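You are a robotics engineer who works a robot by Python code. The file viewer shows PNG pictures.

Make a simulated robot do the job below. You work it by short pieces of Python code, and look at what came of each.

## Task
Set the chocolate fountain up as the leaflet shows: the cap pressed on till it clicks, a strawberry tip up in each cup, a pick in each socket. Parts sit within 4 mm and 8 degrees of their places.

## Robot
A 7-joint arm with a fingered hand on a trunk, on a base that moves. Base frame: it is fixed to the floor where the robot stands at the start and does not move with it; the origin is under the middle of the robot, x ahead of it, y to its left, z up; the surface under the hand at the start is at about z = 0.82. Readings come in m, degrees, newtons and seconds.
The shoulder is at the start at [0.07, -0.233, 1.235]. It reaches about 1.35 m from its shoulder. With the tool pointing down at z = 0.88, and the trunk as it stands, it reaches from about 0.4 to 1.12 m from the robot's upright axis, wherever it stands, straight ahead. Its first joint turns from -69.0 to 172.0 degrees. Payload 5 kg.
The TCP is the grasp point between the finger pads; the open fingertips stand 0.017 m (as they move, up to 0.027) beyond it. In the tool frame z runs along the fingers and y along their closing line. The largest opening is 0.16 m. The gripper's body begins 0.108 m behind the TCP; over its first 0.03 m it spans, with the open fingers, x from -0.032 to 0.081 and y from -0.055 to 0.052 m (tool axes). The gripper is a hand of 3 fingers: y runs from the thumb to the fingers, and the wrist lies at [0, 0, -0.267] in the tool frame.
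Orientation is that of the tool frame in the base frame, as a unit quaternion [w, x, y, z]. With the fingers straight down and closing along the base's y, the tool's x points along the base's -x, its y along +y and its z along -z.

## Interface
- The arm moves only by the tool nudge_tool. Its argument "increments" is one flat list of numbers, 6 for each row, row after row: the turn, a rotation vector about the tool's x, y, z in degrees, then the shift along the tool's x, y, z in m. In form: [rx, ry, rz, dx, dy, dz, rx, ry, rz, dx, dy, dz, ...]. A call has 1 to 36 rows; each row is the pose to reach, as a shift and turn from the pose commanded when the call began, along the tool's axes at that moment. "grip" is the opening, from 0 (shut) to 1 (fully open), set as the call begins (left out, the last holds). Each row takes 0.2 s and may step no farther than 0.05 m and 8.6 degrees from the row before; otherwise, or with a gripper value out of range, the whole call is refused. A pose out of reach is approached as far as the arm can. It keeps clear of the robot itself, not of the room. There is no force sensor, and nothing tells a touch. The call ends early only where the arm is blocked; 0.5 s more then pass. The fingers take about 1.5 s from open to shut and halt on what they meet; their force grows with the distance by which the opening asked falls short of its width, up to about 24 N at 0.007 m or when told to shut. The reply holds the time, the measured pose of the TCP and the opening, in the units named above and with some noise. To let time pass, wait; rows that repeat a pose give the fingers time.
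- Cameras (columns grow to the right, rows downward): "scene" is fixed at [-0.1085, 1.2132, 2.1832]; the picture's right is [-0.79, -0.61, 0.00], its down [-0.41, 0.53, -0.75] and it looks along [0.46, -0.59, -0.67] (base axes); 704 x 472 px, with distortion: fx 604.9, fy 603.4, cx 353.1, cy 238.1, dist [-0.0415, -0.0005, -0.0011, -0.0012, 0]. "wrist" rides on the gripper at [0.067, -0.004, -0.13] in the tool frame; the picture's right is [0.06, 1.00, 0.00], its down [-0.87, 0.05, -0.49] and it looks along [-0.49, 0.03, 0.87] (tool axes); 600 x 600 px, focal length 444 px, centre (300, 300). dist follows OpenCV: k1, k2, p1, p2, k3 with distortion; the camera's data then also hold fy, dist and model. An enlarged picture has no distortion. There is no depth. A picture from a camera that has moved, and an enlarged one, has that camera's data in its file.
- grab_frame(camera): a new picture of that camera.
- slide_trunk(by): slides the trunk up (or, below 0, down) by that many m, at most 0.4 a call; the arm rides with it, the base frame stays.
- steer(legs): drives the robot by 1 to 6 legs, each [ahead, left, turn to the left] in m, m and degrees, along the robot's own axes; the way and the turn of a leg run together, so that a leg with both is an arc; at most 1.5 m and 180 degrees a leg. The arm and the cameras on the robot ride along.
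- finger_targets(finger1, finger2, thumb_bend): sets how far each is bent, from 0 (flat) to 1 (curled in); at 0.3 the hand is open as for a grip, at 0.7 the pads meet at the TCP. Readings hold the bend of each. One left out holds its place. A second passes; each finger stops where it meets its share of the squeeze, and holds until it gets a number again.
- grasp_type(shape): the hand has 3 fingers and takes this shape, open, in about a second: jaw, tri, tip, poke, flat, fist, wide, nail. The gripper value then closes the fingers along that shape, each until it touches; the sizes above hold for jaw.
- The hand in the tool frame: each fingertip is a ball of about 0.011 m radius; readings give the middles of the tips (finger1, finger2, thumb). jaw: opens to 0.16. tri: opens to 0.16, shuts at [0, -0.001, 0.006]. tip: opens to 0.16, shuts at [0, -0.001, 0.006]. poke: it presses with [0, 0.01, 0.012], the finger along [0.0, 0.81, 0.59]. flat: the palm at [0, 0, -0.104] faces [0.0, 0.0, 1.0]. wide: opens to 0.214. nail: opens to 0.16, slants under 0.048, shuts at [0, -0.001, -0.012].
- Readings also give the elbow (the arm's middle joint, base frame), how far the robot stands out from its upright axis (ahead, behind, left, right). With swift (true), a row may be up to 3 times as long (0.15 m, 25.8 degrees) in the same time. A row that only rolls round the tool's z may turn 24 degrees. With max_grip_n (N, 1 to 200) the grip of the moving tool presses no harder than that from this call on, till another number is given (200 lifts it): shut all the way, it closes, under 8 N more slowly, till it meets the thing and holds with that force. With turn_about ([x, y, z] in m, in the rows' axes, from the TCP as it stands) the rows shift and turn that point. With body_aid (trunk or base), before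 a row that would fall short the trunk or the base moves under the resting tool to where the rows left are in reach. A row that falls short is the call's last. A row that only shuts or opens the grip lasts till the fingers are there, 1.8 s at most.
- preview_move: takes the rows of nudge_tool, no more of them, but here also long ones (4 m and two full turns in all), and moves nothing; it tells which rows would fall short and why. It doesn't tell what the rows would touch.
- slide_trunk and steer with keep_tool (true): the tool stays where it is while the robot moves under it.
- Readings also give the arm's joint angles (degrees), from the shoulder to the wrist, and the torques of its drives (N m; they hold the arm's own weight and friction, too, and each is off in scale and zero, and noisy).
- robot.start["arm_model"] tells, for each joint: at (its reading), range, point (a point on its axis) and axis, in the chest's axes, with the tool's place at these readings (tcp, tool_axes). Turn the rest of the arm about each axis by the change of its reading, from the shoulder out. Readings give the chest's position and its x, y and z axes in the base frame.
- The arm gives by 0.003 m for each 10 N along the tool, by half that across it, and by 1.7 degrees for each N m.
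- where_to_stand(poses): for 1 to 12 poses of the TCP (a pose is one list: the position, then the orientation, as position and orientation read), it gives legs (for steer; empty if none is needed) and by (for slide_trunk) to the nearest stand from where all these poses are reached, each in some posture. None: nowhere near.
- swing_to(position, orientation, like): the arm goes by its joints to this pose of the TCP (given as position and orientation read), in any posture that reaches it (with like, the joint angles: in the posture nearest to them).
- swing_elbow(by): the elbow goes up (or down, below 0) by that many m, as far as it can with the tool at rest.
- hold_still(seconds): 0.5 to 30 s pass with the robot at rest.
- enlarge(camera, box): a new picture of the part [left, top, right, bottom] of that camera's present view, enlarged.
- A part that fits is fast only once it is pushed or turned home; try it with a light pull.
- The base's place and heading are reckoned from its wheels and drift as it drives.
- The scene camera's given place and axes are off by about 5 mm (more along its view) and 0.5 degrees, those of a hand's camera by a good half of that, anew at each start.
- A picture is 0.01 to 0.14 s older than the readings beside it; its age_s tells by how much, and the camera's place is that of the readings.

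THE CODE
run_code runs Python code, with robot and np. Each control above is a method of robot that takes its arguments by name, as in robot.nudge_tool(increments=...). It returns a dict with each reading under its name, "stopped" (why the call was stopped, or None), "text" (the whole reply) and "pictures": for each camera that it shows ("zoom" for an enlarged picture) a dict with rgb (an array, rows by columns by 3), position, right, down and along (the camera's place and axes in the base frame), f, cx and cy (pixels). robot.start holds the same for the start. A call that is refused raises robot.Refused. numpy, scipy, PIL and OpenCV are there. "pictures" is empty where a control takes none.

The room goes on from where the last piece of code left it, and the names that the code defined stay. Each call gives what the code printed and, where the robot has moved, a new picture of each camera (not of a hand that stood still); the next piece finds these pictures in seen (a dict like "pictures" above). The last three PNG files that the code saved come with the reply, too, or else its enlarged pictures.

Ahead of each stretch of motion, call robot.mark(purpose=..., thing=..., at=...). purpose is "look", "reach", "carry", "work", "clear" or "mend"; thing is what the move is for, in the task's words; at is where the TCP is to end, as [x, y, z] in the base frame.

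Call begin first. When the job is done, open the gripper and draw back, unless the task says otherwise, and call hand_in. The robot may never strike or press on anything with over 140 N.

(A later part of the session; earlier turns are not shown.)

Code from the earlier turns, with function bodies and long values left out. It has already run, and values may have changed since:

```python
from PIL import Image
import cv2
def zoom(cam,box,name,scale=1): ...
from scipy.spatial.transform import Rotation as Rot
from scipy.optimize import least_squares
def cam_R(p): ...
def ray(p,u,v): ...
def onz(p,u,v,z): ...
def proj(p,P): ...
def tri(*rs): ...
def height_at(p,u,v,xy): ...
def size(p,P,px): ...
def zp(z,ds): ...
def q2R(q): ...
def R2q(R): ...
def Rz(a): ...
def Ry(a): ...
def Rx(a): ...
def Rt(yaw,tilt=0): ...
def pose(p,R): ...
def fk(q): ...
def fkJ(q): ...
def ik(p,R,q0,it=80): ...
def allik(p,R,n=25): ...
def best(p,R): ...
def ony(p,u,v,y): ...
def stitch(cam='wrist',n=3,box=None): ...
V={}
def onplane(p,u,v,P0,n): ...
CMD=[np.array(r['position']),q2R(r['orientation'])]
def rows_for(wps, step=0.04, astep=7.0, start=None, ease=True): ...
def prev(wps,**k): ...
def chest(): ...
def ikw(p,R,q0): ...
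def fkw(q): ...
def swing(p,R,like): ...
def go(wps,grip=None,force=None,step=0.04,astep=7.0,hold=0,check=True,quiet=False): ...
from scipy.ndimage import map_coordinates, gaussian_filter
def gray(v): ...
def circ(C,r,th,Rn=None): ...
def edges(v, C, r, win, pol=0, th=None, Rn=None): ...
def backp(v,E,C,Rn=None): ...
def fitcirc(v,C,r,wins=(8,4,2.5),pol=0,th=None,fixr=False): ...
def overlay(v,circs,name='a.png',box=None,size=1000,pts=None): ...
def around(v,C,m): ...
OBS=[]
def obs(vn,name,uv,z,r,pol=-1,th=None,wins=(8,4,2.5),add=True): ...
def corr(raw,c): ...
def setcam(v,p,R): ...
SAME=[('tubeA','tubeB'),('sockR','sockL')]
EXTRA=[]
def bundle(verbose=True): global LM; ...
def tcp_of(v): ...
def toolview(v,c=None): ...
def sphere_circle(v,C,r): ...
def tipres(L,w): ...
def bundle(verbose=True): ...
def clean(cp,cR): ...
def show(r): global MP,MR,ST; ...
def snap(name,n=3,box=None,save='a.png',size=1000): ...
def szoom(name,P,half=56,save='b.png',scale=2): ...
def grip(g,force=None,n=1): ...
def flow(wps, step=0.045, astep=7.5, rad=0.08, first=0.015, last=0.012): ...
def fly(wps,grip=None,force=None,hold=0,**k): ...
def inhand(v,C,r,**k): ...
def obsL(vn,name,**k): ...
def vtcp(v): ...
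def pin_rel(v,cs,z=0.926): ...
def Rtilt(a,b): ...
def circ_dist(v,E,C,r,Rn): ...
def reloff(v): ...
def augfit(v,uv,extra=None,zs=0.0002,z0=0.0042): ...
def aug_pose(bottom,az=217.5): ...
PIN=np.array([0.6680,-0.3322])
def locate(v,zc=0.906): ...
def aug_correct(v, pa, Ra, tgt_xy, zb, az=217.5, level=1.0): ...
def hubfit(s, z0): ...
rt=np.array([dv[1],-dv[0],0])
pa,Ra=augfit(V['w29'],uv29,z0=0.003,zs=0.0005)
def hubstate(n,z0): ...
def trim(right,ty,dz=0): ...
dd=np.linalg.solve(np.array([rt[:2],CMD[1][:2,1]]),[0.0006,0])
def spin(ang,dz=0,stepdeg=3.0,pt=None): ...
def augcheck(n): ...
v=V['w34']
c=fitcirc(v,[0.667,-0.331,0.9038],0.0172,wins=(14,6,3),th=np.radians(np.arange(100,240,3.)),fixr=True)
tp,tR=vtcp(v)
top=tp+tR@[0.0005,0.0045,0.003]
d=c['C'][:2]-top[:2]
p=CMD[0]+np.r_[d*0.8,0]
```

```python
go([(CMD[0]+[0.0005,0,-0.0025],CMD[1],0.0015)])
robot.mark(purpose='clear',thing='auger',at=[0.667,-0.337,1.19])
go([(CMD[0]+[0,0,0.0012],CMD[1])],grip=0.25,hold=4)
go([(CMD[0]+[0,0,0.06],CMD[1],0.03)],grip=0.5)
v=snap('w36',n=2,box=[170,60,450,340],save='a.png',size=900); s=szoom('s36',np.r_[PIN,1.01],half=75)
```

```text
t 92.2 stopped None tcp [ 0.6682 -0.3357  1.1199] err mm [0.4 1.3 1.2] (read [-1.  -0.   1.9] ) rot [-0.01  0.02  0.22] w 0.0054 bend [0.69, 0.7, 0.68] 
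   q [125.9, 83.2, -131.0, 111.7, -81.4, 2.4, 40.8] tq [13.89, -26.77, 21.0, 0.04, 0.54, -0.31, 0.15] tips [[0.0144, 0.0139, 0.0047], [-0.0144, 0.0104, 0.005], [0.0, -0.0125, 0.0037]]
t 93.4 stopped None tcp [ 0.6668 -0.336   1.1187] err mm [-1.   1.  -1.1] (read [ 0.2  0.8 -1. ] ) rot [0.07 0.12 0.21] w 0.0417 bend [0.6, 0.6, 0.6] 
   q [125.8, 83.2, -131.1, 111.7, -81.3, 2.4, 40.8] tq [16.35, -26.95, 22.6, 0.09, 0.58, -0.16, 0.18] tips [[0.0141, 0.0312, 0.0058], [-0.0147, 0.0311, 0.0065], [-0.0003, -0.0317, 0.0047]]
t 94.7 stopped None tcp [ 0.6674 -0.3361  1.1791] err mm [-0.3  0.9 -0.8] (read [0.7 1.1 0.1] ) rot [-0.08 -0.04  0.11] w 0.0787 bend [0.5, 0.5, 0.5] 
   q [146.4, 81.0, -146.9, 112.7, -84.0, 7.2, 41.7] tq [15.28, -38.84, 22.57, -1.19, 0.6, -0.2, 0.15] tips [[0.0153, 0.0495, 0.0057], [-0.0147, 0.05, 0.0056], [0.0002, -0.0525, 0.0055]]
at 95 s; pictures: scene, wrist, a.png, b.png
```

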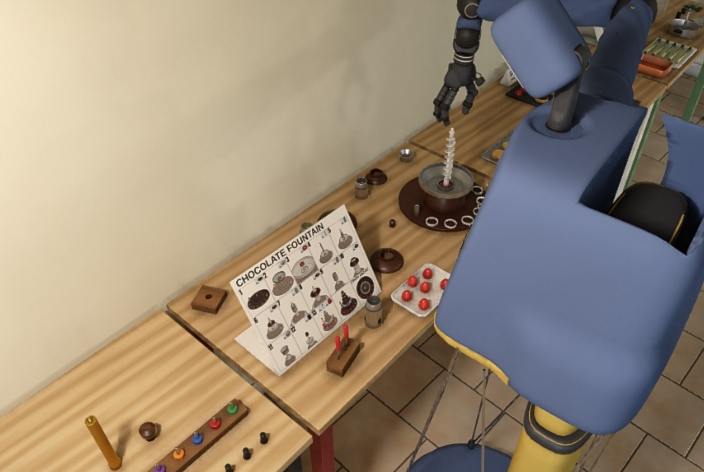

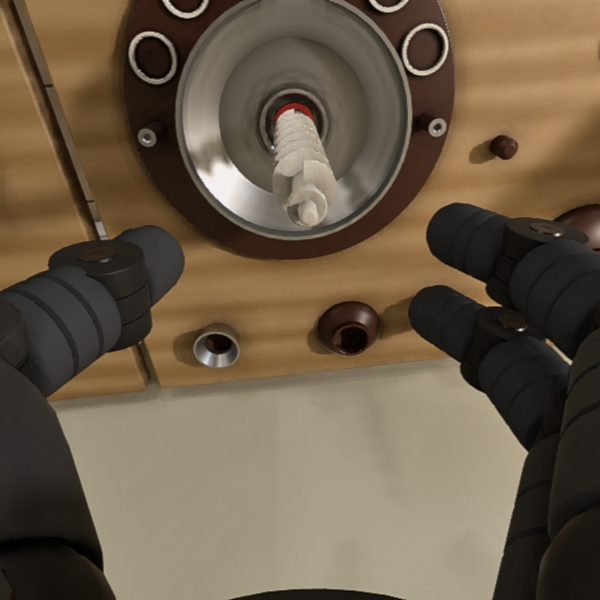

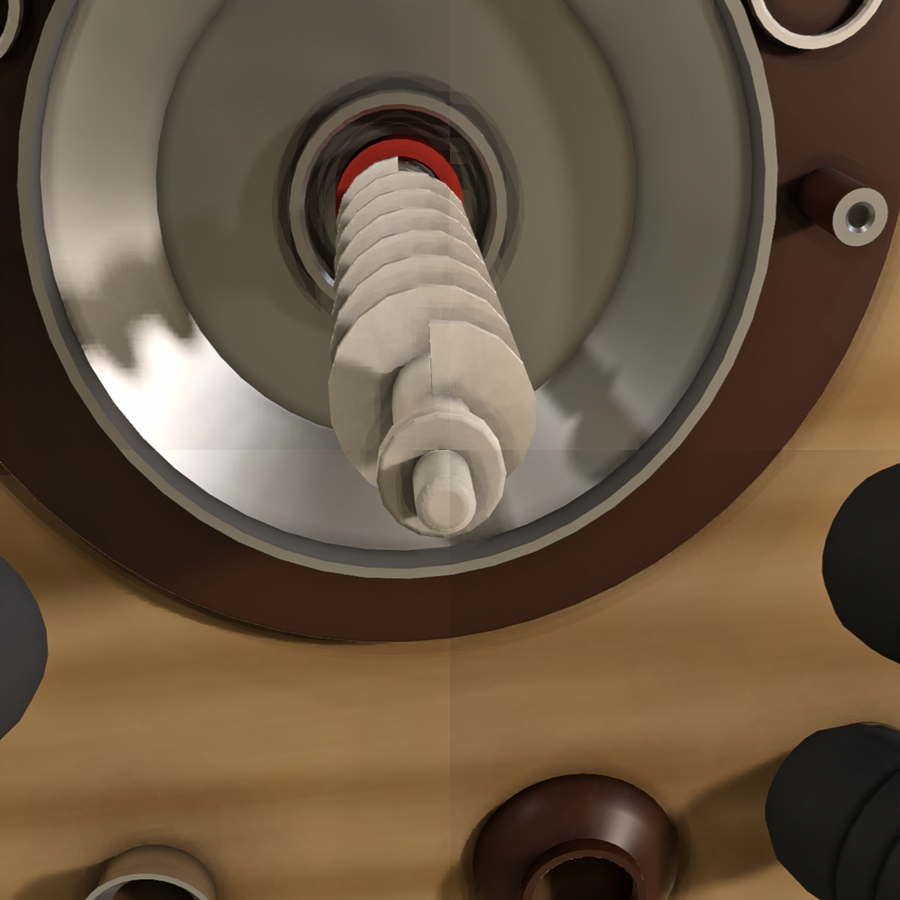

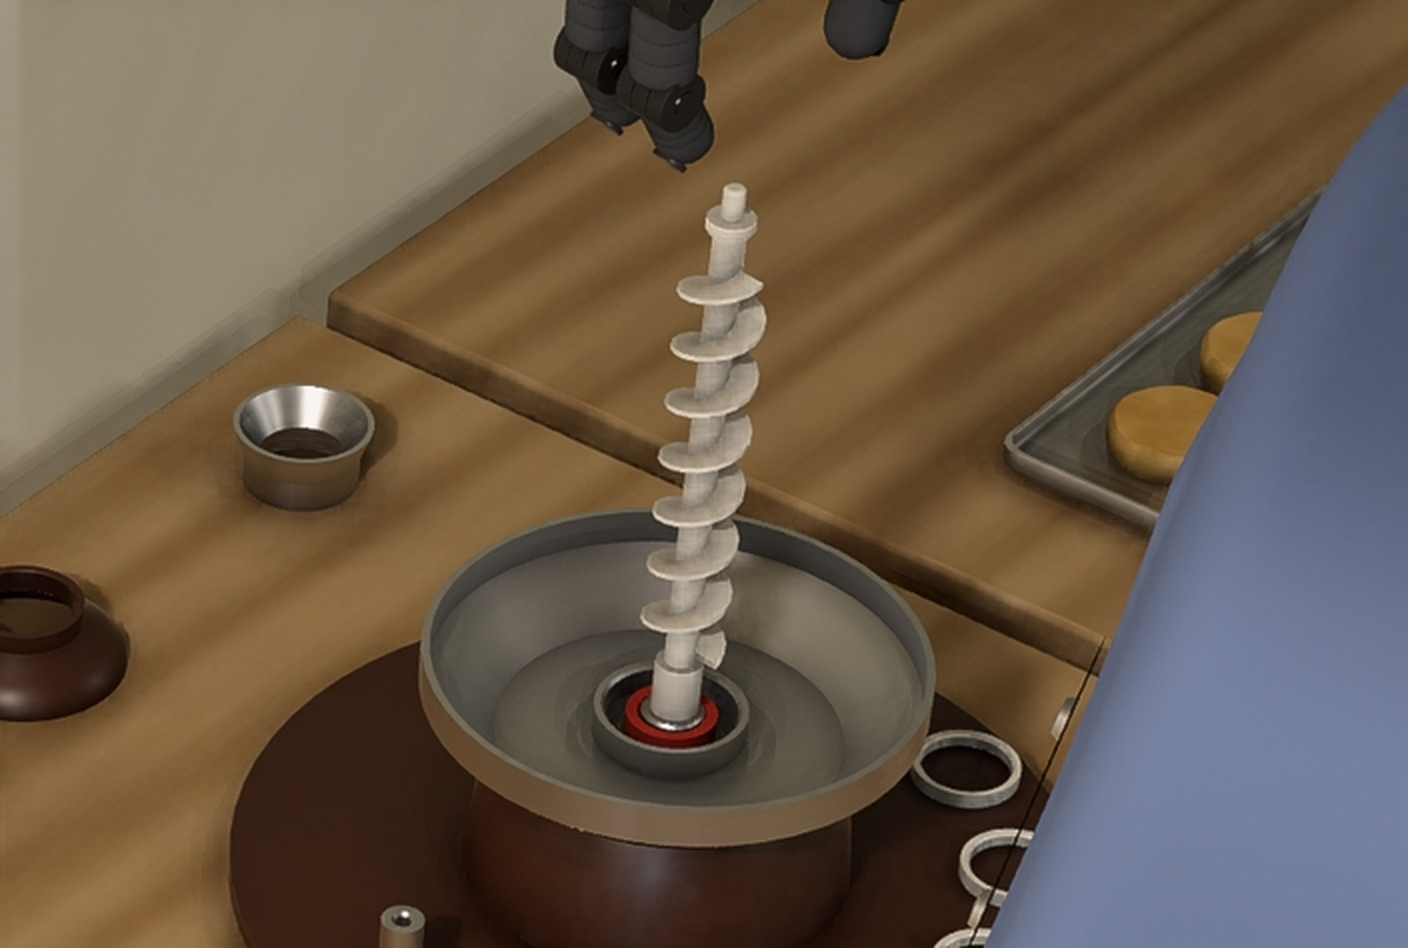

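```python
obs('w36','aug2',(441*4/3,473*4/3),1.117,0.009,pol=0,wins=(5,3)); obs('s36','aug2',(731/2,220/2),1.117,0.009,pol=0,wins=(2,1.5)); OBS[-1]['nor']=True
obsL('w36','sockL'); obsL('w36','collar2',th=np.radians(np.arange(90,250,3.)))
SAME.append(('aug2x','augcolx'))
bundle()
s=szoom('s37',[0.545,0.27,0.87],save=None)
t1=onz(V['sC'],263,411,0.8195); print(t1)
for zt in (0.912,0.915,0.918):
    f=fitcirc(V['sC'],onz(V['sC'],265,297,zt),0.018,wins=(3,2)); print(zt,f['C'],f['r'],f['n'])
fb=fitcirc(V['sC'],t1,0.0245,wins=(4,2.5),th=np.radians(np.arange(45,200,4.))); print(fb['C'],fb['r'],fb['n'])
overlay(V['sC'],[(fb['C'],fb['r']),(f['C'],f['r'])],'a.png',box=[170,250,370,460],size=700)
T1=fb['C'][:2]
for yaw in (0,30,60):
    print(yaw); prev([([0.60,-0.15,1.17],Rt(0,15)),(np.r_[T1,0.98],Rt(yaw,34)),(np.r_[T1,0.877],Rt(yaw,34)),(np.r_[T1,0.98],Rt(yaw,34)),([0.60,-0.15,1.17],Rt(0,34)),([0.668,-0.332,1.20],Rt(-10,34)),([0.668,-0.332,0.95],Rt(-10,34))],step=0.06,astep=9)
```

```text
w36 aug2 [ 0.6663 -0.3316  1.117 ] 0.00912 37 0.63
s36 aug2 [ 0.668  -0.3333  1.117 ] 0.00912 40 0.34
w36 sockL [ 0.6988 -0.2002  0.8734] 0.00803 90 0.11
w36 collar2 [ 0.6674 -0.3321  0.906 ] 0.02893 54 0.26
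cost 24.3 wrist deg [-0.17  0.04 -0.  ] +- [0.08 0.07 0.06] mm [-1.3  1.6 -0.7] +- [0.4 0.4 0.6]
scene [-0.17 -0.08  0.62] [7.7 5.  2.2]
   aug2 [ 0.6667 -0.3315  1.1182  0.0091] [0.6 0.4 1.  0.1]
   augcol [0.9819 0.5041 1.0366 0.009 ] [0.7 0.5 1.4 0.1]
   bigneck [ 0.9    -0.0102  0.8565  0.0248] [20.4  7.4 45.   2.5]
   boss [ 0.6681 -0.3319  0.9031  0.0121] [0.6 0.5 1.5 0.1]
   collar [0.9259 0.3021 0.8365 0.0289] [0.5 0.4 0.9 0.1]
   collar2 [ 0.6682 -0.3318  0.9061  0.029 ] [0.6 0.4 0.8 0.1]
   crown [ 0.9283 -0.4797  0.8484  0.0295] [1.1 0.8 1.1 0.1]
   floor [0.9259 0.3021 0.8249 0.0651] [0.5 0.4 0.9 0.2]
   floor2 [ 0.6682 -0.3318  0.8941  0.0655] [0.6 0.5 1.  0.2]
   hole [0.9259 0.3021 0.8246 0.0126] [0.5 0.4 1.  0.1]
   midneck [0.6585 0.0387 0.8505 0.025 ] [0.5 0.5 0.9 0.1]
   ring [ 0.448  -0.1499  0.829   0.0172] [0.6 0.5 1.1 0.1]
   sockL [ 0.6999 -0.1994  0.8733  0.0081] [0.6 0.5 0.7 0.1]
   sockR [ 0.6591 -0.4681  0.8733  0.0081] [0.7 0.6 0.7 0.1]
   tubeA [ 0.9286 -0.1879  0.8881  0.0197] [0.7 0.5 0.7 0.1]
   tubeB [0.9242 0.1174 0.8881 0.0197] [0.5 0.5 0.7 0.1]
[0.5417 0.2727 0.8195]
0.912 [0.5446 0.2695 0.912 ] 0.018595636111712863 55
0.915 [0.5429 0.2716 0.915 ] 0.018575470569150005 54
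0.918 [0.5413 0.2738 0.918 ] 0.0185305818963412 54
[0.5425 0.272  0.8195] 0.024474918028495034 39
0
33 would fall short: row 5, 6, 7, 8, 9, 10, 11, 12, 13, 14, 15, 16, 17, 18, 19, 20, 21, 22, 23, 24, 25 (row 5: joint 3, 4 at its end (1 is at the shoulder); short by 0.037 m and 1.0 degrees; another posture of the arm reaches the last pose; with body_aid the robot looks for a place from which the rows are in reach)
fingertips at the last pose, as now bent (base frame): [[0.668, -0.281, 0.936], [0.692, -0.285, 0.953], [0.662, -0.384, 0.946]]
30
33 would fall short: row 5, 6, 7, 8, 9, 10, 11, 12, 13, 14, 15, 16, 17, 18, 19, 20, 21, 22, 23, 24, 25 (row 5: joint 3, 4 at its end (1 is at the shoulder); short by 0.035 m and 2.0 degrees; another posture of the arm reaches the last pose; with body_aid the robot looks for a place from which the rows are in reach)
fingertips at the last pose, as now bent (base frame): [[0.668, -0.281, 0.936], [0.692, -0.285, 0.953], [0.662, -0.384, 0.946]]
60
33 would fall short: row 5, 6, 7, 8, 9, 10, 11, 12, 13, 14, 15, 16, 17, 18, 19, 20, 21, 22, 23, 24, 25, 26 (row 5: joint 3, 4 at its end (1 is at the shoulder); short by 0.03 m and 4.0 degrees; another posture of the arm reaches the last pose; with body_aid the robot looks for a place from which the rows are in reach)
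fingertips at the last pose, as now bent (base frame): [[0.668, -0.281, 0.936], [0.692, -0.285, 0.953], [0.662, -0.384, 0.946]]
at 95 s; pictures: scene, wrist, a.png
```

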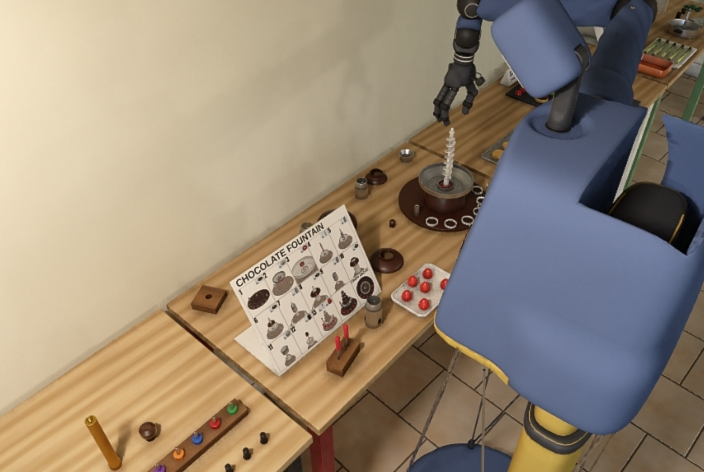

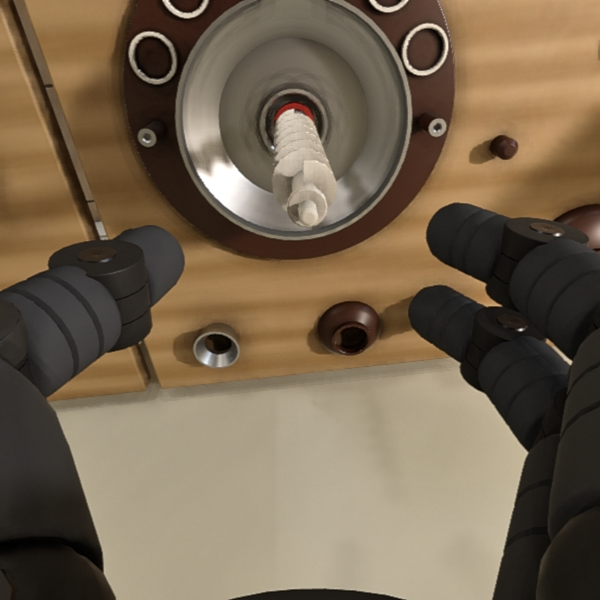

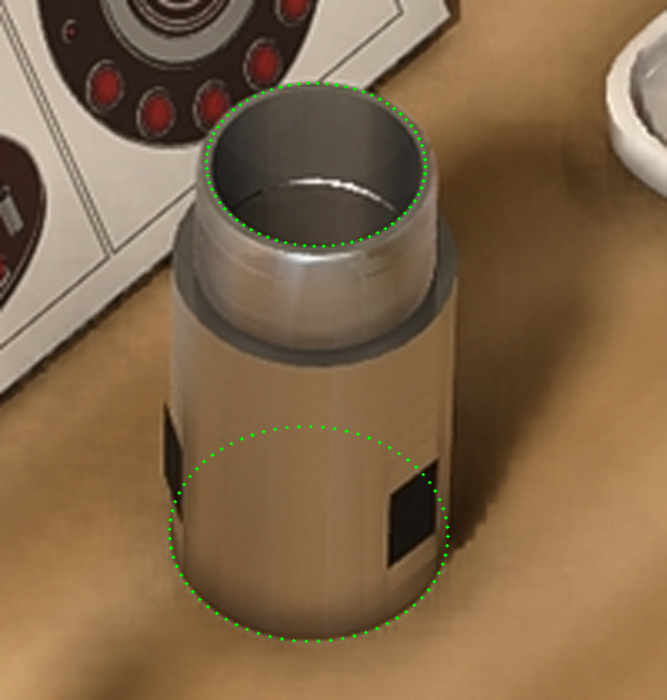

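```python
def on_cyl(v,u,w_,C,r):
    o,d=ray(v,u,w_); a=d[:2]@d[:2]; b=2*(o[:2]-C)@d[:2]; c=(o[:2]-C)@(o[:2]-C)-r*r; t=(-b-np.sqrt(max(0,b*b-4*a*c)))/(2*a); P=o+t*d
    return np.degrees(np.arctan2(P[1]-C[1],P[0]-C[0]))%360,P[2]
for u,w_ in ((390,497),(437,460),(388,568),(435,530)): print(on_cyl(V['sC'],170+u*0.3,250+w_*0.3,T1,0.025))
for yaw in (0,20,40,70,100):
    out=[]
    for z in (0.877,0.98):
        q,e,pts=ikw(np.r_[T1,z],Rt(yaw,34),[90,20,-110,130,-60,-20,60]); out.append((q.round(),round(e,4),pts[3].round(2),pts[5].round(2)))
    print(yaw,out)
for yaw in (-40,-20,0,20):
    out=[]
    for z in (0.95,1.2):
        q,e,pts=ikw([0.668,-0.332,z],Rt(yaw,34),[90,70,-110,120,-60,-20,60]); out.append((q.round(),round(e,4)))
    print(yaw,out)
```

```text
(np.float64(158.83502172182426), np.float64(0.8539997761969003))
(np.float64(186.37433312516347), np.float64(0.8537538112215581))
(np.float64(158.8440103446595), np.float64(0.8351557812817438))
(np.float64(186.64899110674216), np.float64(0.8350586991559765))
0 [(array([  87.,  -20., -145.,  131.,  -82.,  -54.,  167.]), np.float64(0.0607), array([0.69, 0.27, 1.43]), array([0.38, 0.3 , 1.11])), (array([  99.,  -21., -143.,  142.,  -82.,  -47.,  170.]), np.float64(0.0104), array([0.69, 0.28, 1.55]), array([0.4 , 0.27, 1.2 ]))]
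20 [(array([ 43.,  40., -95., 134., -41., -81.,  29.]), np.float64(0.0), array([ 0.47, -0.27,  1.16]), array([0.4 , 0.22, 1.1 ])), (array([  95.,  -10., -143.,  142.,  -82.,  -63.,  144.]), np.float64(0.0232), array([0.72, 0.18, 1.52]), array([0.41, 0.23, 1.19]))]
40 [(array([ 18.,  46., -67., 134., -30., -64., -19.]), np.float64(0.0), array([ 0.31, -0.32,  1.1 ]), array([0.43, 0.18, 1.1 ])), (array([ 62.,  40., -99., 142., -62., -63.,  43.]), np.float64(0.0238), array([ 0.57, -0.27,  1.28]), array([0.44, 0.18, 1.19]))]
70 [(array([ 31.,  50., -72., 131., -45., -39., -27.]), np.float64(0.0), array([ 0.38, -0.35,  1.17]), array([0.49, 0.13, 1.1 ])), (array([ 49.,  51., -81., 140., -53., -37.,  -7.]), np.float64(0.0), array([ 0.46, -0.35,  1.25]), array([0.49, 0.13, 1.2 ]))]
100 [(array([ 45.,  48., -81., 124., -54., -17., -44.]), np.float64(0.0), array([ 0.46, -0.33,  1.22]), array([0.57, 0.13, 1.1 ])), (array([ 58.,  50., -85., 132., -57., -13., -31.]), np.float64(0.0), array([ 0.5 , -0.35,  1.29]), array([0.57, 0.13, 1.2 ]))]
-40 [(array([ 32.,  85., -62., 122., -50., -51.,  62.]), np.float64(0.0)), (array([ 65.,  89., -61., 133., -82., -32.,  82.]), np.float64(0.0478))]
-20 [(array([ 25.,  92., -63., 122., -25., -39.,  30.]), np.float64(0.0)), (array([ 39., 103., -46., 132., -58., -24.,  50.]), np.float64(0.0))]
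0 [(array([ 24.,  95., -65., 119., -16., -22.,   8.]), np.float64(0.0)), (array([ 46., 107., -56., 129., -44., -11.,  24.]), np.float64(0.0))]
20 [(array([ 25.,  96., -66., 113., -16.,  -5., -10.]), np.float64(0.0)), (array([ 48., 108., -59., 123., -41.,   4.,   2.]), np.float64(0.0))]
at 95 s; pictures: none, as the robot has not moved
```

```python
for y1,y2 in ((70,70),(100,-20),(60,60)):
    print(y1,y2); prev([([0.66,-0.20,1.15],Rt(15,10)),([0.56,0.05,1.02],Rt(y1-15,28)),(np.r_[T1,0.97],Rt(y1,34)),(np.r_[T1,0.877],Rt(y1,34)),(np.r_[T1,0.95],Rt(y1,34)),([0.58,0.05,1.02],Rt(y1,34)),([0.66,-0.18,1.19],Rt((y1+y2)/2,34)),([0.668,-0.332,1.20],Rt(y2,34)),([0.668,-0.332,0.95],Rt(y2,34))],step=0.07,astep=14)
```

```text
70 70
32 every row is in reach
fingertips at the last pose, as now bent (base frame): [[0.618, -0.323, 0.936], [0.626, -0.3, 0.953], [0.718, -0.347, 0.946]]
100 -20
35 every row is in reach
fingertips at the last pose, as now bent (base frame): [[0.676, -0.282, 0.936], [0.7, -0.29, 0.953], [0.653, -0.382, 0.946]]
60 60
32 would fall short: row 8, 9, 10, 11 (row 8: joint 3, 4 at its end (1 is at the shoulder); short by 0.061 m and 6.0 degrees; another posture of the arm reaches the last pose; with body_aid the robot looks for a place from which the rows are in reach)
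fingertips at the last pose, as now bent (base frame): [[0.62, -0.315, 0.936], [0.632, -0.293, 0.953], [0.714, -0.355, 0.946]]
at 95 s; pictures: scene, wrist
```

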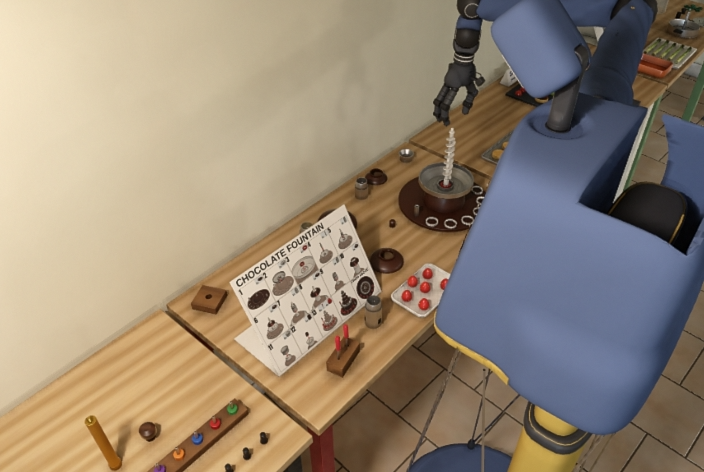

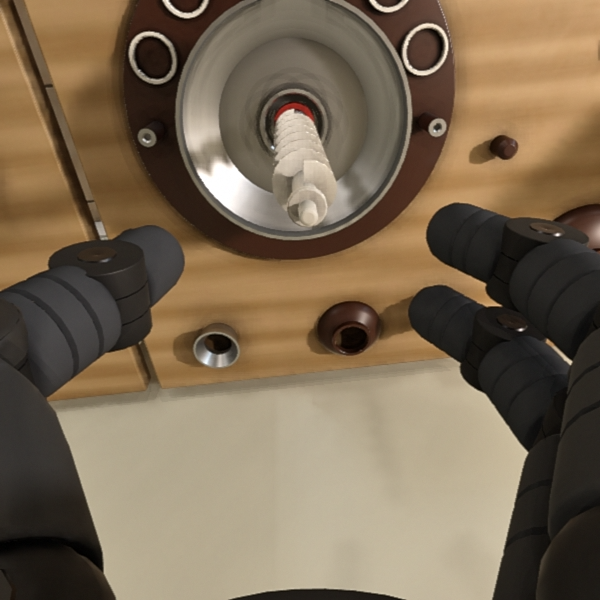

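```python
robot.mark(purpose='reach',thing='bottom tube',at=[0.5425,0.272,0.88])
R=Rt(75,34); G=np.r_[T1,0.8195+0.057]
def tcp_for(G,R,c): return np.array(G)-R@np.array(c)
Tg=tcp_for(G,R,[0,0.0012,0.0055])
fly([([0.66,-0.20,1.17],Rt(15,10)),([0.56,0.05,1.04],Rt(62,28)),(Tg-0.075*R[:,2],R)],grip=0.5,hold=1)
v=snap('w38',save='a.png')
```

```text
t 99.4 stopped None tcp [0.5328 0.2281 0.943 ] err mm [ 0.8 -0.2 -0.2] (read [ 0.1 -0.3 -0.3] ) rot [-0.1   0.09 -0.16] w 0.079 bend [0.5, 0.5, 0.5] 
   q [79.4, 52.1, -125.5, 137.8, -21.8, -31.1, -19.4] tq [24.45, 6.12, 15.23, 10.7, 2.32, 0.12, 0.16] tips [[0.0153, 0.0495, 0.0057], [-0.0147, 0.05, 0.0056], [0.0002, -0.0525, 0.0055]]
at 99 s; pictures: scene, wrist, a.png
```

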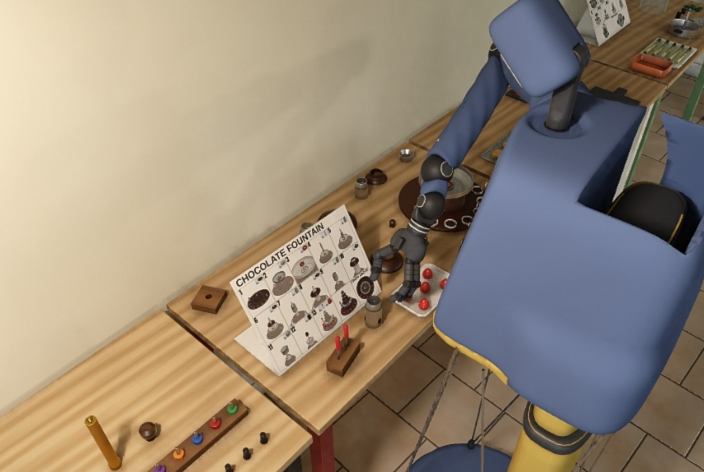

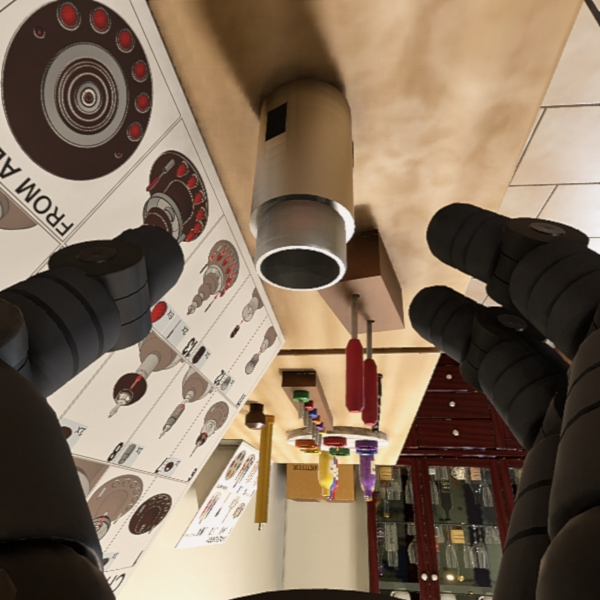

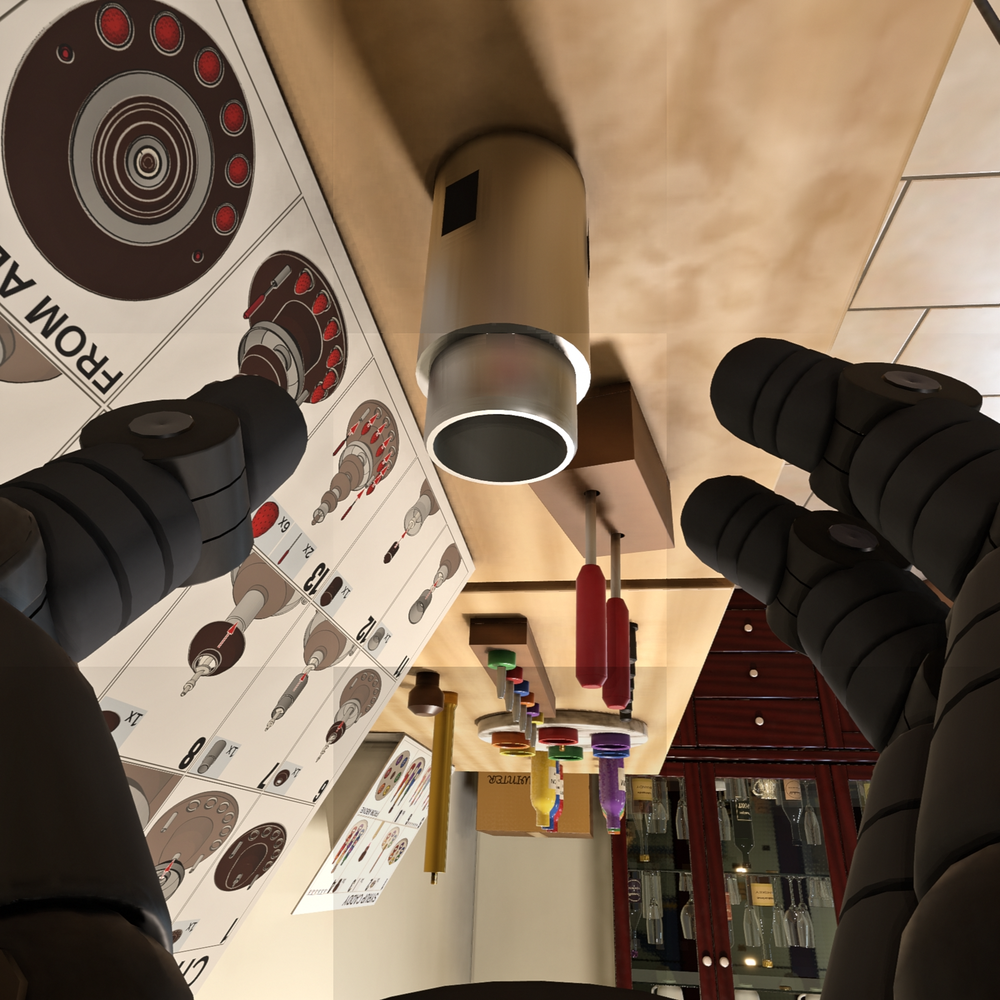

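```python
v=V['w38']
obs('w38','tube1',(903,805),0.9156,0.0197,pol=-1,wins=(6,3))
f=fitcirc(V['sC'],onz(V['sC'],265,297,0.9156),0.0184,wins=(3,2)); obs('sC','tube1',f['C'],0,0.0184,pol=0,wins=(2,1.5)); OBS[-1]['nor']=True
def tuberad(L,w): return [(L['tube1'][3]-L['tubeB'][3])/0.00005] if 'tube1' in L else []
EXTRA.append(tuberad)
bundle()
L=LM['tube1']; near=np.radians(np.arange(180,330,3.))
for name,z,r,th in (('shoulder',L[2]-0.024,0.0245,np.radians(np.arange(160,350,3.))),('bottom',0.8195,0.0245,near),('spigfoot',L[2]-0.024,0.0205,near)):
    def cost(x,E): return circ_dist(v,E,[L[0],L[1],x[0]],x[1],None)
    x=np.array([z,r])
    for w_ in (10,4):
        E=edges(v,[L[0],L[1],x[0]],x[1],w_,0,th); x=least_squares(cost,x,args=(E,),x_scale=.001,loss='cauchy',diff_step=1e-4).x
    print(name,x,x[0]-L[2],np.median(cost(x,E)).round(2))
fi=fitcirc(v,L[:3],0.0183,wins=(4,3),pol=1); print('inner',fi['r'],fi['C'])
overlay(v,[(L[:3],L[3]),([L[0],L[1],L[2]-0.024],0.0245),([L[0],L[1],L[2]-0.096],0.0245),([L[0],L[1],L[2]-0.024],0.0205)],'a.png',box=[600,200,1200,950],size=1100);
```

```text
w38 tube1 [0.5441 0.2704 0.9156] 0.01967 87 0.37
sC tube1 [0.5426 0.2721 0.9156] 0.01865 52 0.49
cost 25.6 wrist deg [-0.15  0.04  0.01] +- [0.07 0.07 0.05] mm [-1.2  1.7 -0.6] +- [0.4 0.4 0.6]
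scene [-0.22 -0.03  0.61] [5.7 3.  3.1]
   aug2 [ 0.6668 -0.3313  1.1182  0.0091] [0.6 0.4 1.  0.1]
   augcol [0.9817 0.5042 1.0374 0.0089] [0.7 0.5 1.3 0.1]
   bigneck [ 0.9    -0.0102  0.8565  0.0248] [20.4  7.4 45.   2.5]
   boss [ 0.6681 -0.3317  0.903   0.0121] [0.6 0.4 1.5 0.1]
   collar [0.926  0.3022 0.8364 0.0289] [0.5 0.4 0.9 0.1]
   collar2 [ 0.6682 -0.3316  0.9061  0.029 ] [0.6 0.4 0.8 0.1]
   crown [ 0.9281 -0.4795  0.8484  0.0295] [1.1 0.8 1.1 0.1]
   floor [0.9259 0.3022 0.8248 0.0651] [0.5 0.4 0.9 0.2]
   floor2 [ 0.6682 -0.3316  0.8942  0.0655] [0.6 0.4 1.  0.2]
   hole [0.9259 0.3022 0.8245 0.0126] [0.5 0.4 1.  0.1]
   midneck [0.6586 0.0388 0.8509 0.025 ] [0.5 0.5 0.9 0.1]
   ring [ 0.4481 -0.1497  0.8293  0.0172] [0.6 0.5 1.1 0.1]
   sockL [ 0.6999 -0.1993  0.8734  0.0081] [0.6 0.5 0.7 0.1]
   sockR [ 0.659  -0.4678  0.8733  0.0081] [0.7 0.6 0.7 0.1]
   tube1 [0.5439 0.2712 0.915  0.0197] [0.5 0.8 0.6 0.1]
   tubeA [ 0.9285 -0.1878  0.8881  0.0197] [0.7 0.5 0.7 0.1]
   tubeB [0.9242 0.1175 0.8881 0.0197] [0.5 0.5 0.7 0.1]
shoulder [0.8919 0.0245] -0.02305065015219876 0.27
bottom [0.82   0.0245] -0.09499712664171789 0.47
spigfoot [0.8918 0.0205] -0.023137924363201834 0.37
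inner 0.017871289771081184 [0.5439 0.2712 0.915 ]
at 99 s; pictures: a.png
```

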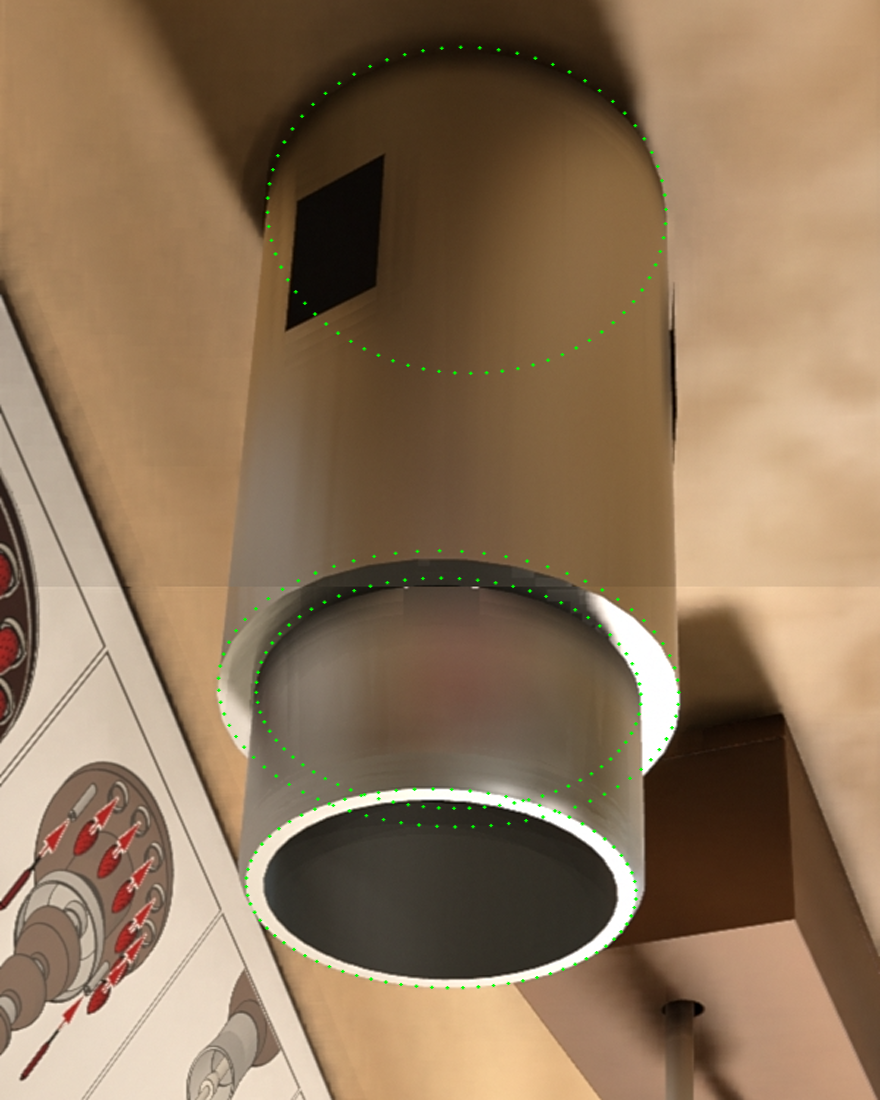

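```python
def axisR(a,b): return Rot.from_rotvec([a,b,0]).as_matrix()
def lineedges(v,P0,P1,win,n=25):
    P=P0+np.linspace(0,1,n)[:,None]*(P1-P0); a=proj(v,P); t=a[-1]-a[0]; t/=np.linalg.norm(t); nn=np.array([t[1],-t[0]])
    s=np.arange(-win,win+.01,0.25); X=a[:,None,:]+s[None,:,None]*nn
    g=gray(v); I=np.stack([map_coordinates(g[...,c],[X[...,1]-0.5,X[...,0]-0.5],order=1,mode='nearest') for c in range(3)],-1)
    G=gaussian_filter(np.linalg.norm(np.gradient(I,axis=1)*4,axis=2)/1.73,(0,1.5)); k=G.argmax(1); H,W=g.shape[:2]
    ok=(k>1)&(k<len(s)-2)&(G.max(1)>2)&(a[:,0]>win)&(a[:,1]>win)&(a[:,0]<W-win)&(a[:,1]<H-win); return X[np.arange(n),k][ok]
def rays(v,E):
    d=np.stack([(E[:,0]-v['cx'])/v['f'],(E[:,1]-v['cy'])/v['f'],np.ones(len(E))],1)@cam_R(v); return d/np.linalg.norm(d,axis=1)[:,None]
def revfit(v,p0,R0,circles,sils=(),wins=(12,6,3),fix=None,prior=None,verbose=True):
    # body of revolution: origin p, axis R[:,2]; circles: (z,r,which,pol) ; sils: (z0,z1,r); which: 'near','far','all' or (a0,a1) deg from the camera's side
    x=np.r_[p0,0,0]; o=np.array(v['position'])
    def frame(x):
        Rn=R0@axisR(*x[3:]); z=Rn[:,2]; e=o-x[:3]; e=e-z*(e@z); e/=np.linalg.norm(e); return x[:3],np.stack([e,np.cross(z,e),z],1)
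    for w_ in wins:
        p,Rn=frame(x); CE=[];SE=[]
        for z,r,wh,pol in circles:
            a0,a1={'near':(-80,80),'far':(100,260),'all':(0,360)}[wh] if isinstance(wh,str) else wh
            CE.append(edges(v,p+Rn[:,2]*z,r,w_,pol,np.radians(np.arange(a0,a1,3.)),Rn))
        for z0,z1,r in sils:
            D=(o-p)@Rn[:,0]; ca=r/D; Es=[]
            for sg in (1,-1):
                q=r*(Rn[:,0]*ca+sg*Rn[:,1]*np.sqrt(1-ca*ca)); Es.append(lineedges(v,p+q+Rn[:,2]*z0,p+q+Rn[:,2]*z1,w_))
            SE.append(np.vstack(Es))
        def res(x):
            p,Rn=frame(x); out=[]
            for (z,r,wh,pol),E in zip(circles,CE):
                if len(E)==0: continue
                C=p+Rn[:,2]*z; Q=backp(v,E,C,Rn)-C; Q=C+Q*(r/np.linalg.norm(Q,axis=1))[:,None]
                th=np.arctan2((Q-C)@Rn[:,1],(Q-C)@Rn[:,0]); a=proj(v,Q); t=proj(v,circ(C,r,th+0.001,Rn))-a; t/=np.linalg.norm(t,axis=1)[:,None]
                out.append((E-a)[:,0]*t[:,1]-(E-a)[:,1]*t[:,0])
            for (z0,z1,r),E in zip(sils,SE):
                if len(E)==0: continue
                n=np.cross(rays(v,E),Rn[:,2]); n/=np.linalg.norm(n,axis=1)[:,None]
                out.append((np.abs(n@(p-o))-r)*v['f']/np.linalg.norm(p+Rn[:,2]*(z0+z1)/2-o))
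            if prior is not None: out.append((x-np.r_[p0,0,0])/np.array(prior))
            return np.concatenate(out)
        s=least_squares(res,x,x_scale=[.001]*3+[.01]*2,loss='cauchy',f_scale=1.0); x=s.x
    rr=res(x); p,Rn=frame(x)
    if verbose: print('fit',p,'axis',Rn[:,2],'inl',int((np.abs(rr)<1.5).sum()),'/',len(rr),'med',np.median(np.abs(rr)).round(2))
    return p,Rn
def drawrev(v,p,Rn,circles,name='a.png',box=None,size=1000,more=()): return overlay(v,[(p+Rn[:,2]*c[0],c[1],Rn) for c in circles]+list(more),name,box=box,size=size)
def tubemodel(h): return [(h,0.0197,'all',0),(h-0.023,0.0245,'near',0),(0,0.0245,(-65,65),0)],[(0.004,h-0.028,0.0245)]
G=np.r_[L[:2],0.875]; off=reloff(V['w38']); print(off)
Tg=tcp_for(G,R,[0,0.0012,0.0055])-off
go([(Tg-0.015*R[:,2],R,0.03),(Tg,R,0.01)],grip=0.45,hold=1)
v=snap('w39',save=None); tv=toolview(v)
pt0=R.T@(np.r_[L[:2],0.82]-(Tg+off)); cs,sl=tubemodel(0.095)
p1,R1=revfit(tv,pt0,R.T,cs,sl); print('expected',pt0,R.T[:,2]); drawrev(tv,p1,R1,cs,box=[400,0,1400,1400]);
```

```text
[ 0.0005 -0.0001 -0.0004]
t 100.9 stopped None tcp [0.5426 0.2677 0.8793] err mm [-1.1 -0.4 -0.7] (read [-1.  -0.3 -1.8] ) rot [-0.07  0.02 -0.12] w 0.0726 bend [0.52, 0.52, 0.52] 
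   q [72.7, 45.6, -124.5, 130.8, -17.4, -32.8, -22.2] tq [27.28, 7.66, 15.84, 10.96, 2.2, 0.13, 0.16] tips [[0.0155, 0.0468, 0.0069], [-0.0146, 0.0462, 0.0068], [0.0005, -0.0481, 0.005]]
fit [0.0314 0.0004 0.0511] axis [-0.5668  0.0012 -0.8239] inl 186 / 202 med 0.38
expected [0.0308 0.0012 0.0511] [-0.5592  0.     -0.829 ]
at 101 s; pictures: scene, wrist, a.png
```

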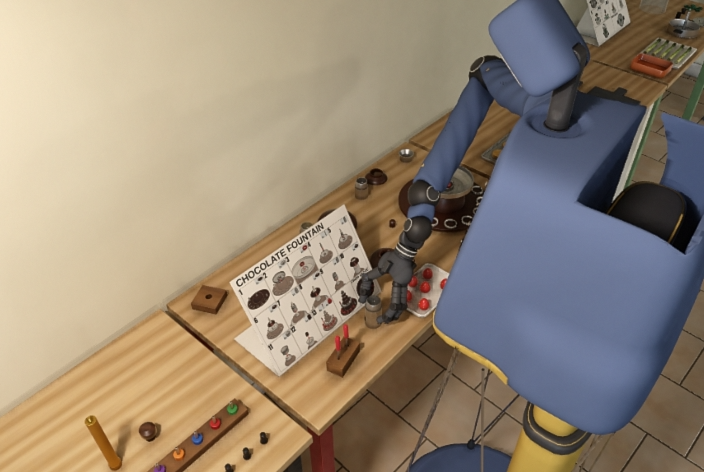

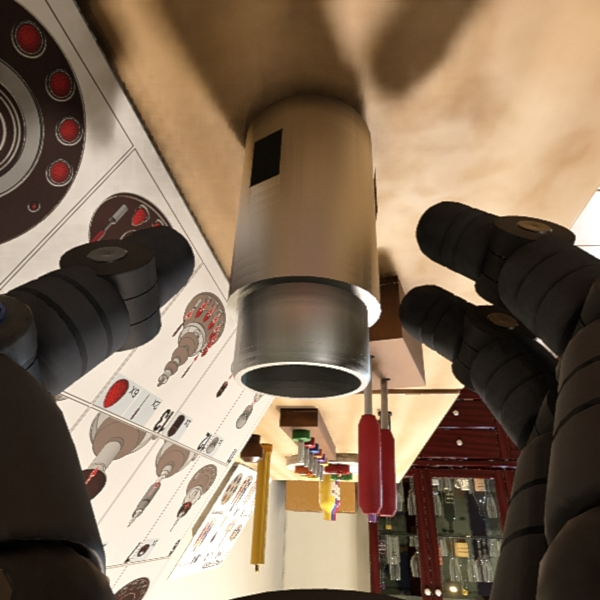

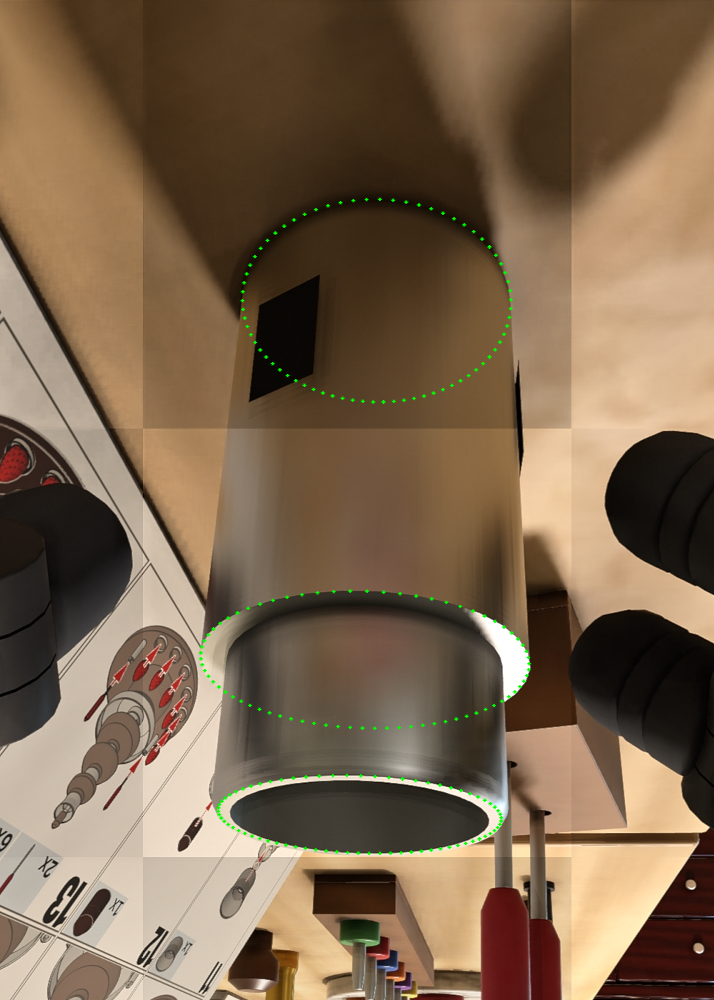

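```python
go([(Tg+R@[0,-0.0005,0],R)],grip=0.0,force=14,hold=7)
robot.mark(purpose='carry',thing='bottom tube',at=[0.667,-0.335,0.953])
p=CMD[0].copy()
go([(p+[0,0,0.01],R,0.005),(p+[0,0,0.045],R,0.018)],hold=1)
v=snap('w40',save=None); tv=toolview(v)
p2,R2=revfit(tv,p1,R1,cs,sl,wins=(25,10,4,3)); print(np.degrees(np.arccos(R2[:,2]@R1[:,2]))); drawrev(tv,p2,R2,cs,box=[400,0,1400,1400]);
```

```text
t 104.1 stopped None tcp [0.5438 0.268  0.8786] err mm [-0.4  0.1 -1.4] (read [-0.1 -0.7  0. ] ) rot [-0.21  0.09 -0.07] w 0.0417 bend [0.6, 0.6, 0.59] 
   q [72.7, 45.6, -124.4, 130.7, -17.4, -32.7, -22.2] tq [27.56, 7.2, 16.06, 11.51, 2.33, 0.17, 0.24] tips [[0.0146, 0.0295, 0.0062], [-0.0153, 0.0309, 0.0053], [-0.0002, -0.0329, 0.0037]]
t 105.5 stopped None tcp [0.5445 0.2665 0.925 ] err mm [ 0.3 -1.4  0.1] (read [ 0.7 -1.   0.7] ) rot [-0.05 -0.05 -0.13] w 0.0417 bend [0.6, 0.6, 0.59] 
   q [77.3, 46.2, -124.1, 134.7, -21.3, -33.0, -16.9] tq [27.76, 5.91, 16.48, 10.81, 2.32, 0.11, 0.22] tips [[0.0146, 0.0295, 0.0062], [-0.0153, 0.0309, 0.0053], [-0.0002, -0.0329, 0.0037]]
fit [0.0302 0.0001 0.0513] axis [-0.5553  0.0099 -0.8316] inl 202 / 216 med 0.54
0.9343857952622807
at 106 s; pictures: scene, wrist, a.png
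```

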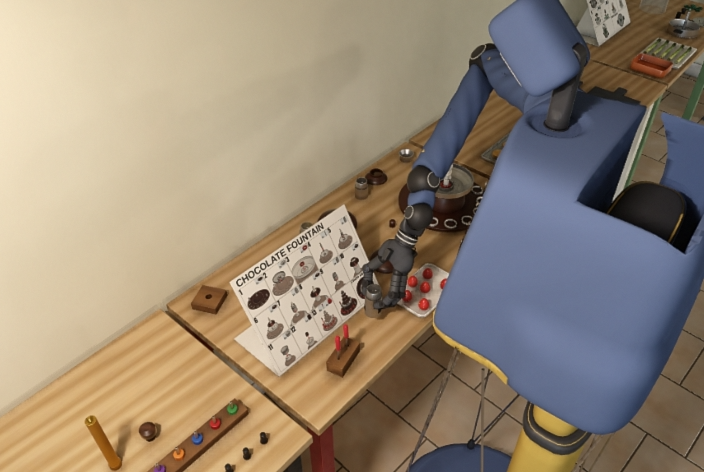

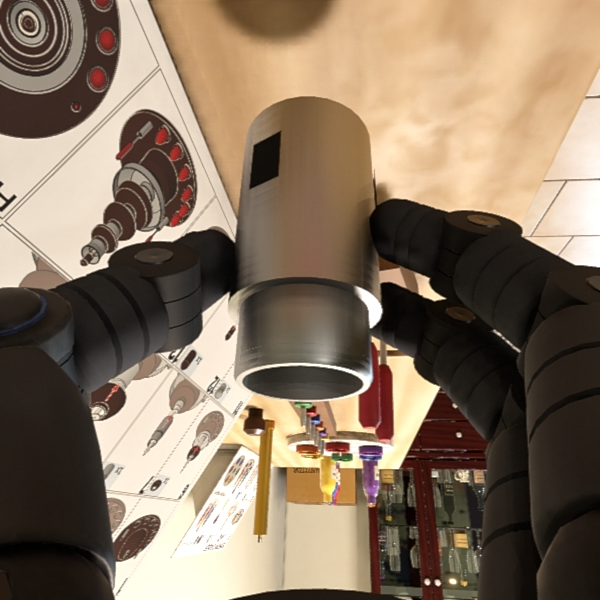

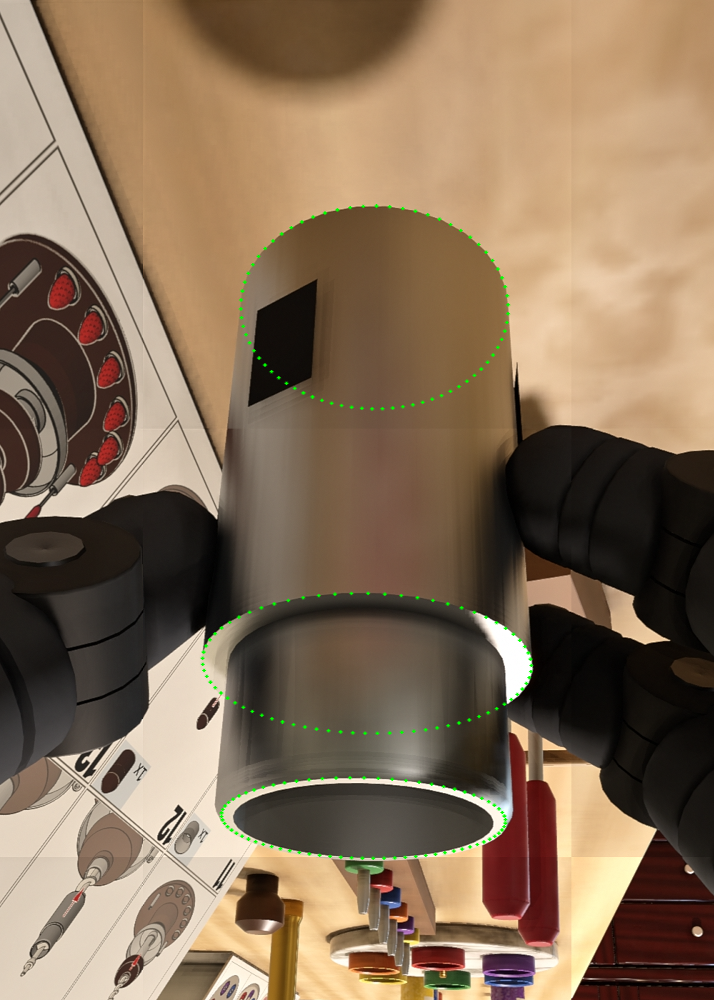

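```python
def level(Rnom,axis_tool):
    a=Rnom@axis_tool; c=np.cross(a,[0,0,1.]); s=np.linalg.norm(c)
    return (Rot.from_rotvec(c/s*np.arcsin(s)).as_matrix() if s>1e-9 else np.eye(3))@Rnom
AXIS=np.array([0.6680,-0.3317])
Rp=level(Rt(74,34),R2[:,2]); Tp=np.r_[AXIS,1.138]-Rp@p2
fly([([0.57,0.10,1.0],R),([0.645,-0.15,1.215],Rp),(Tp+[0,0,0.02],Rp),(Tp,Rp)],hold=2,step=0.04)
v=snap('w41',save=None); tv=toolview(v)
p3,R3=revfit(tv,p2,R2,cs,sl,wins=(15,8,4,3)); print(np.degrees(np.arccos(R2[:,2]@R3[:,2])))
tp,tR=vtcp(v); pw=tp+tR@p3; Rw=tR@R3; print('tube',pw,Rw[:,2])
drawrev(v,pw,Rw,cs,box=[500,0,1300,1400],more=[(np.r_[AXIS,1.118],0.009),(np.r_[AXIS,1.0986],0.0165)],size=1200); s=szoom('s41',np.r_[AXIS,1.13])
```

```text
t 110.0 stopped None tcp [ 0.6688 -0.3353  1.1962] err mm [ 1.1 -0.2 -1.2] (read [ 0.4  0.4 -0.2] ) rot [ 0.   -0.03  0.27] w 0.0412 bend [0.6, 0.6, 0.59] 
   q [97.3, 92.8, -94.1, 101.9, -78.1, 30.5, -61.0] tq [11.41, -5.1, 24.56, 0.98, 1.38, 0.61, 0.24] tips [[0.0146, 0.0295, 0.0062], [-0.0153, 0.0309, 0.0053], [-0.0002, -0.0329, 0.0037]]
fit [ 0.0296 -0.0003  0.0514] axis [-0.5402  0.0107 -0.8414] inl 220 / 225 med 0.21
1.0320565005659696
tube [ 0.6696 -0.3314  1.1371] [-0.0063 -0.0171  0.9998]
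at 110 s; pictures: scene, wrist, a.png, b.png
```

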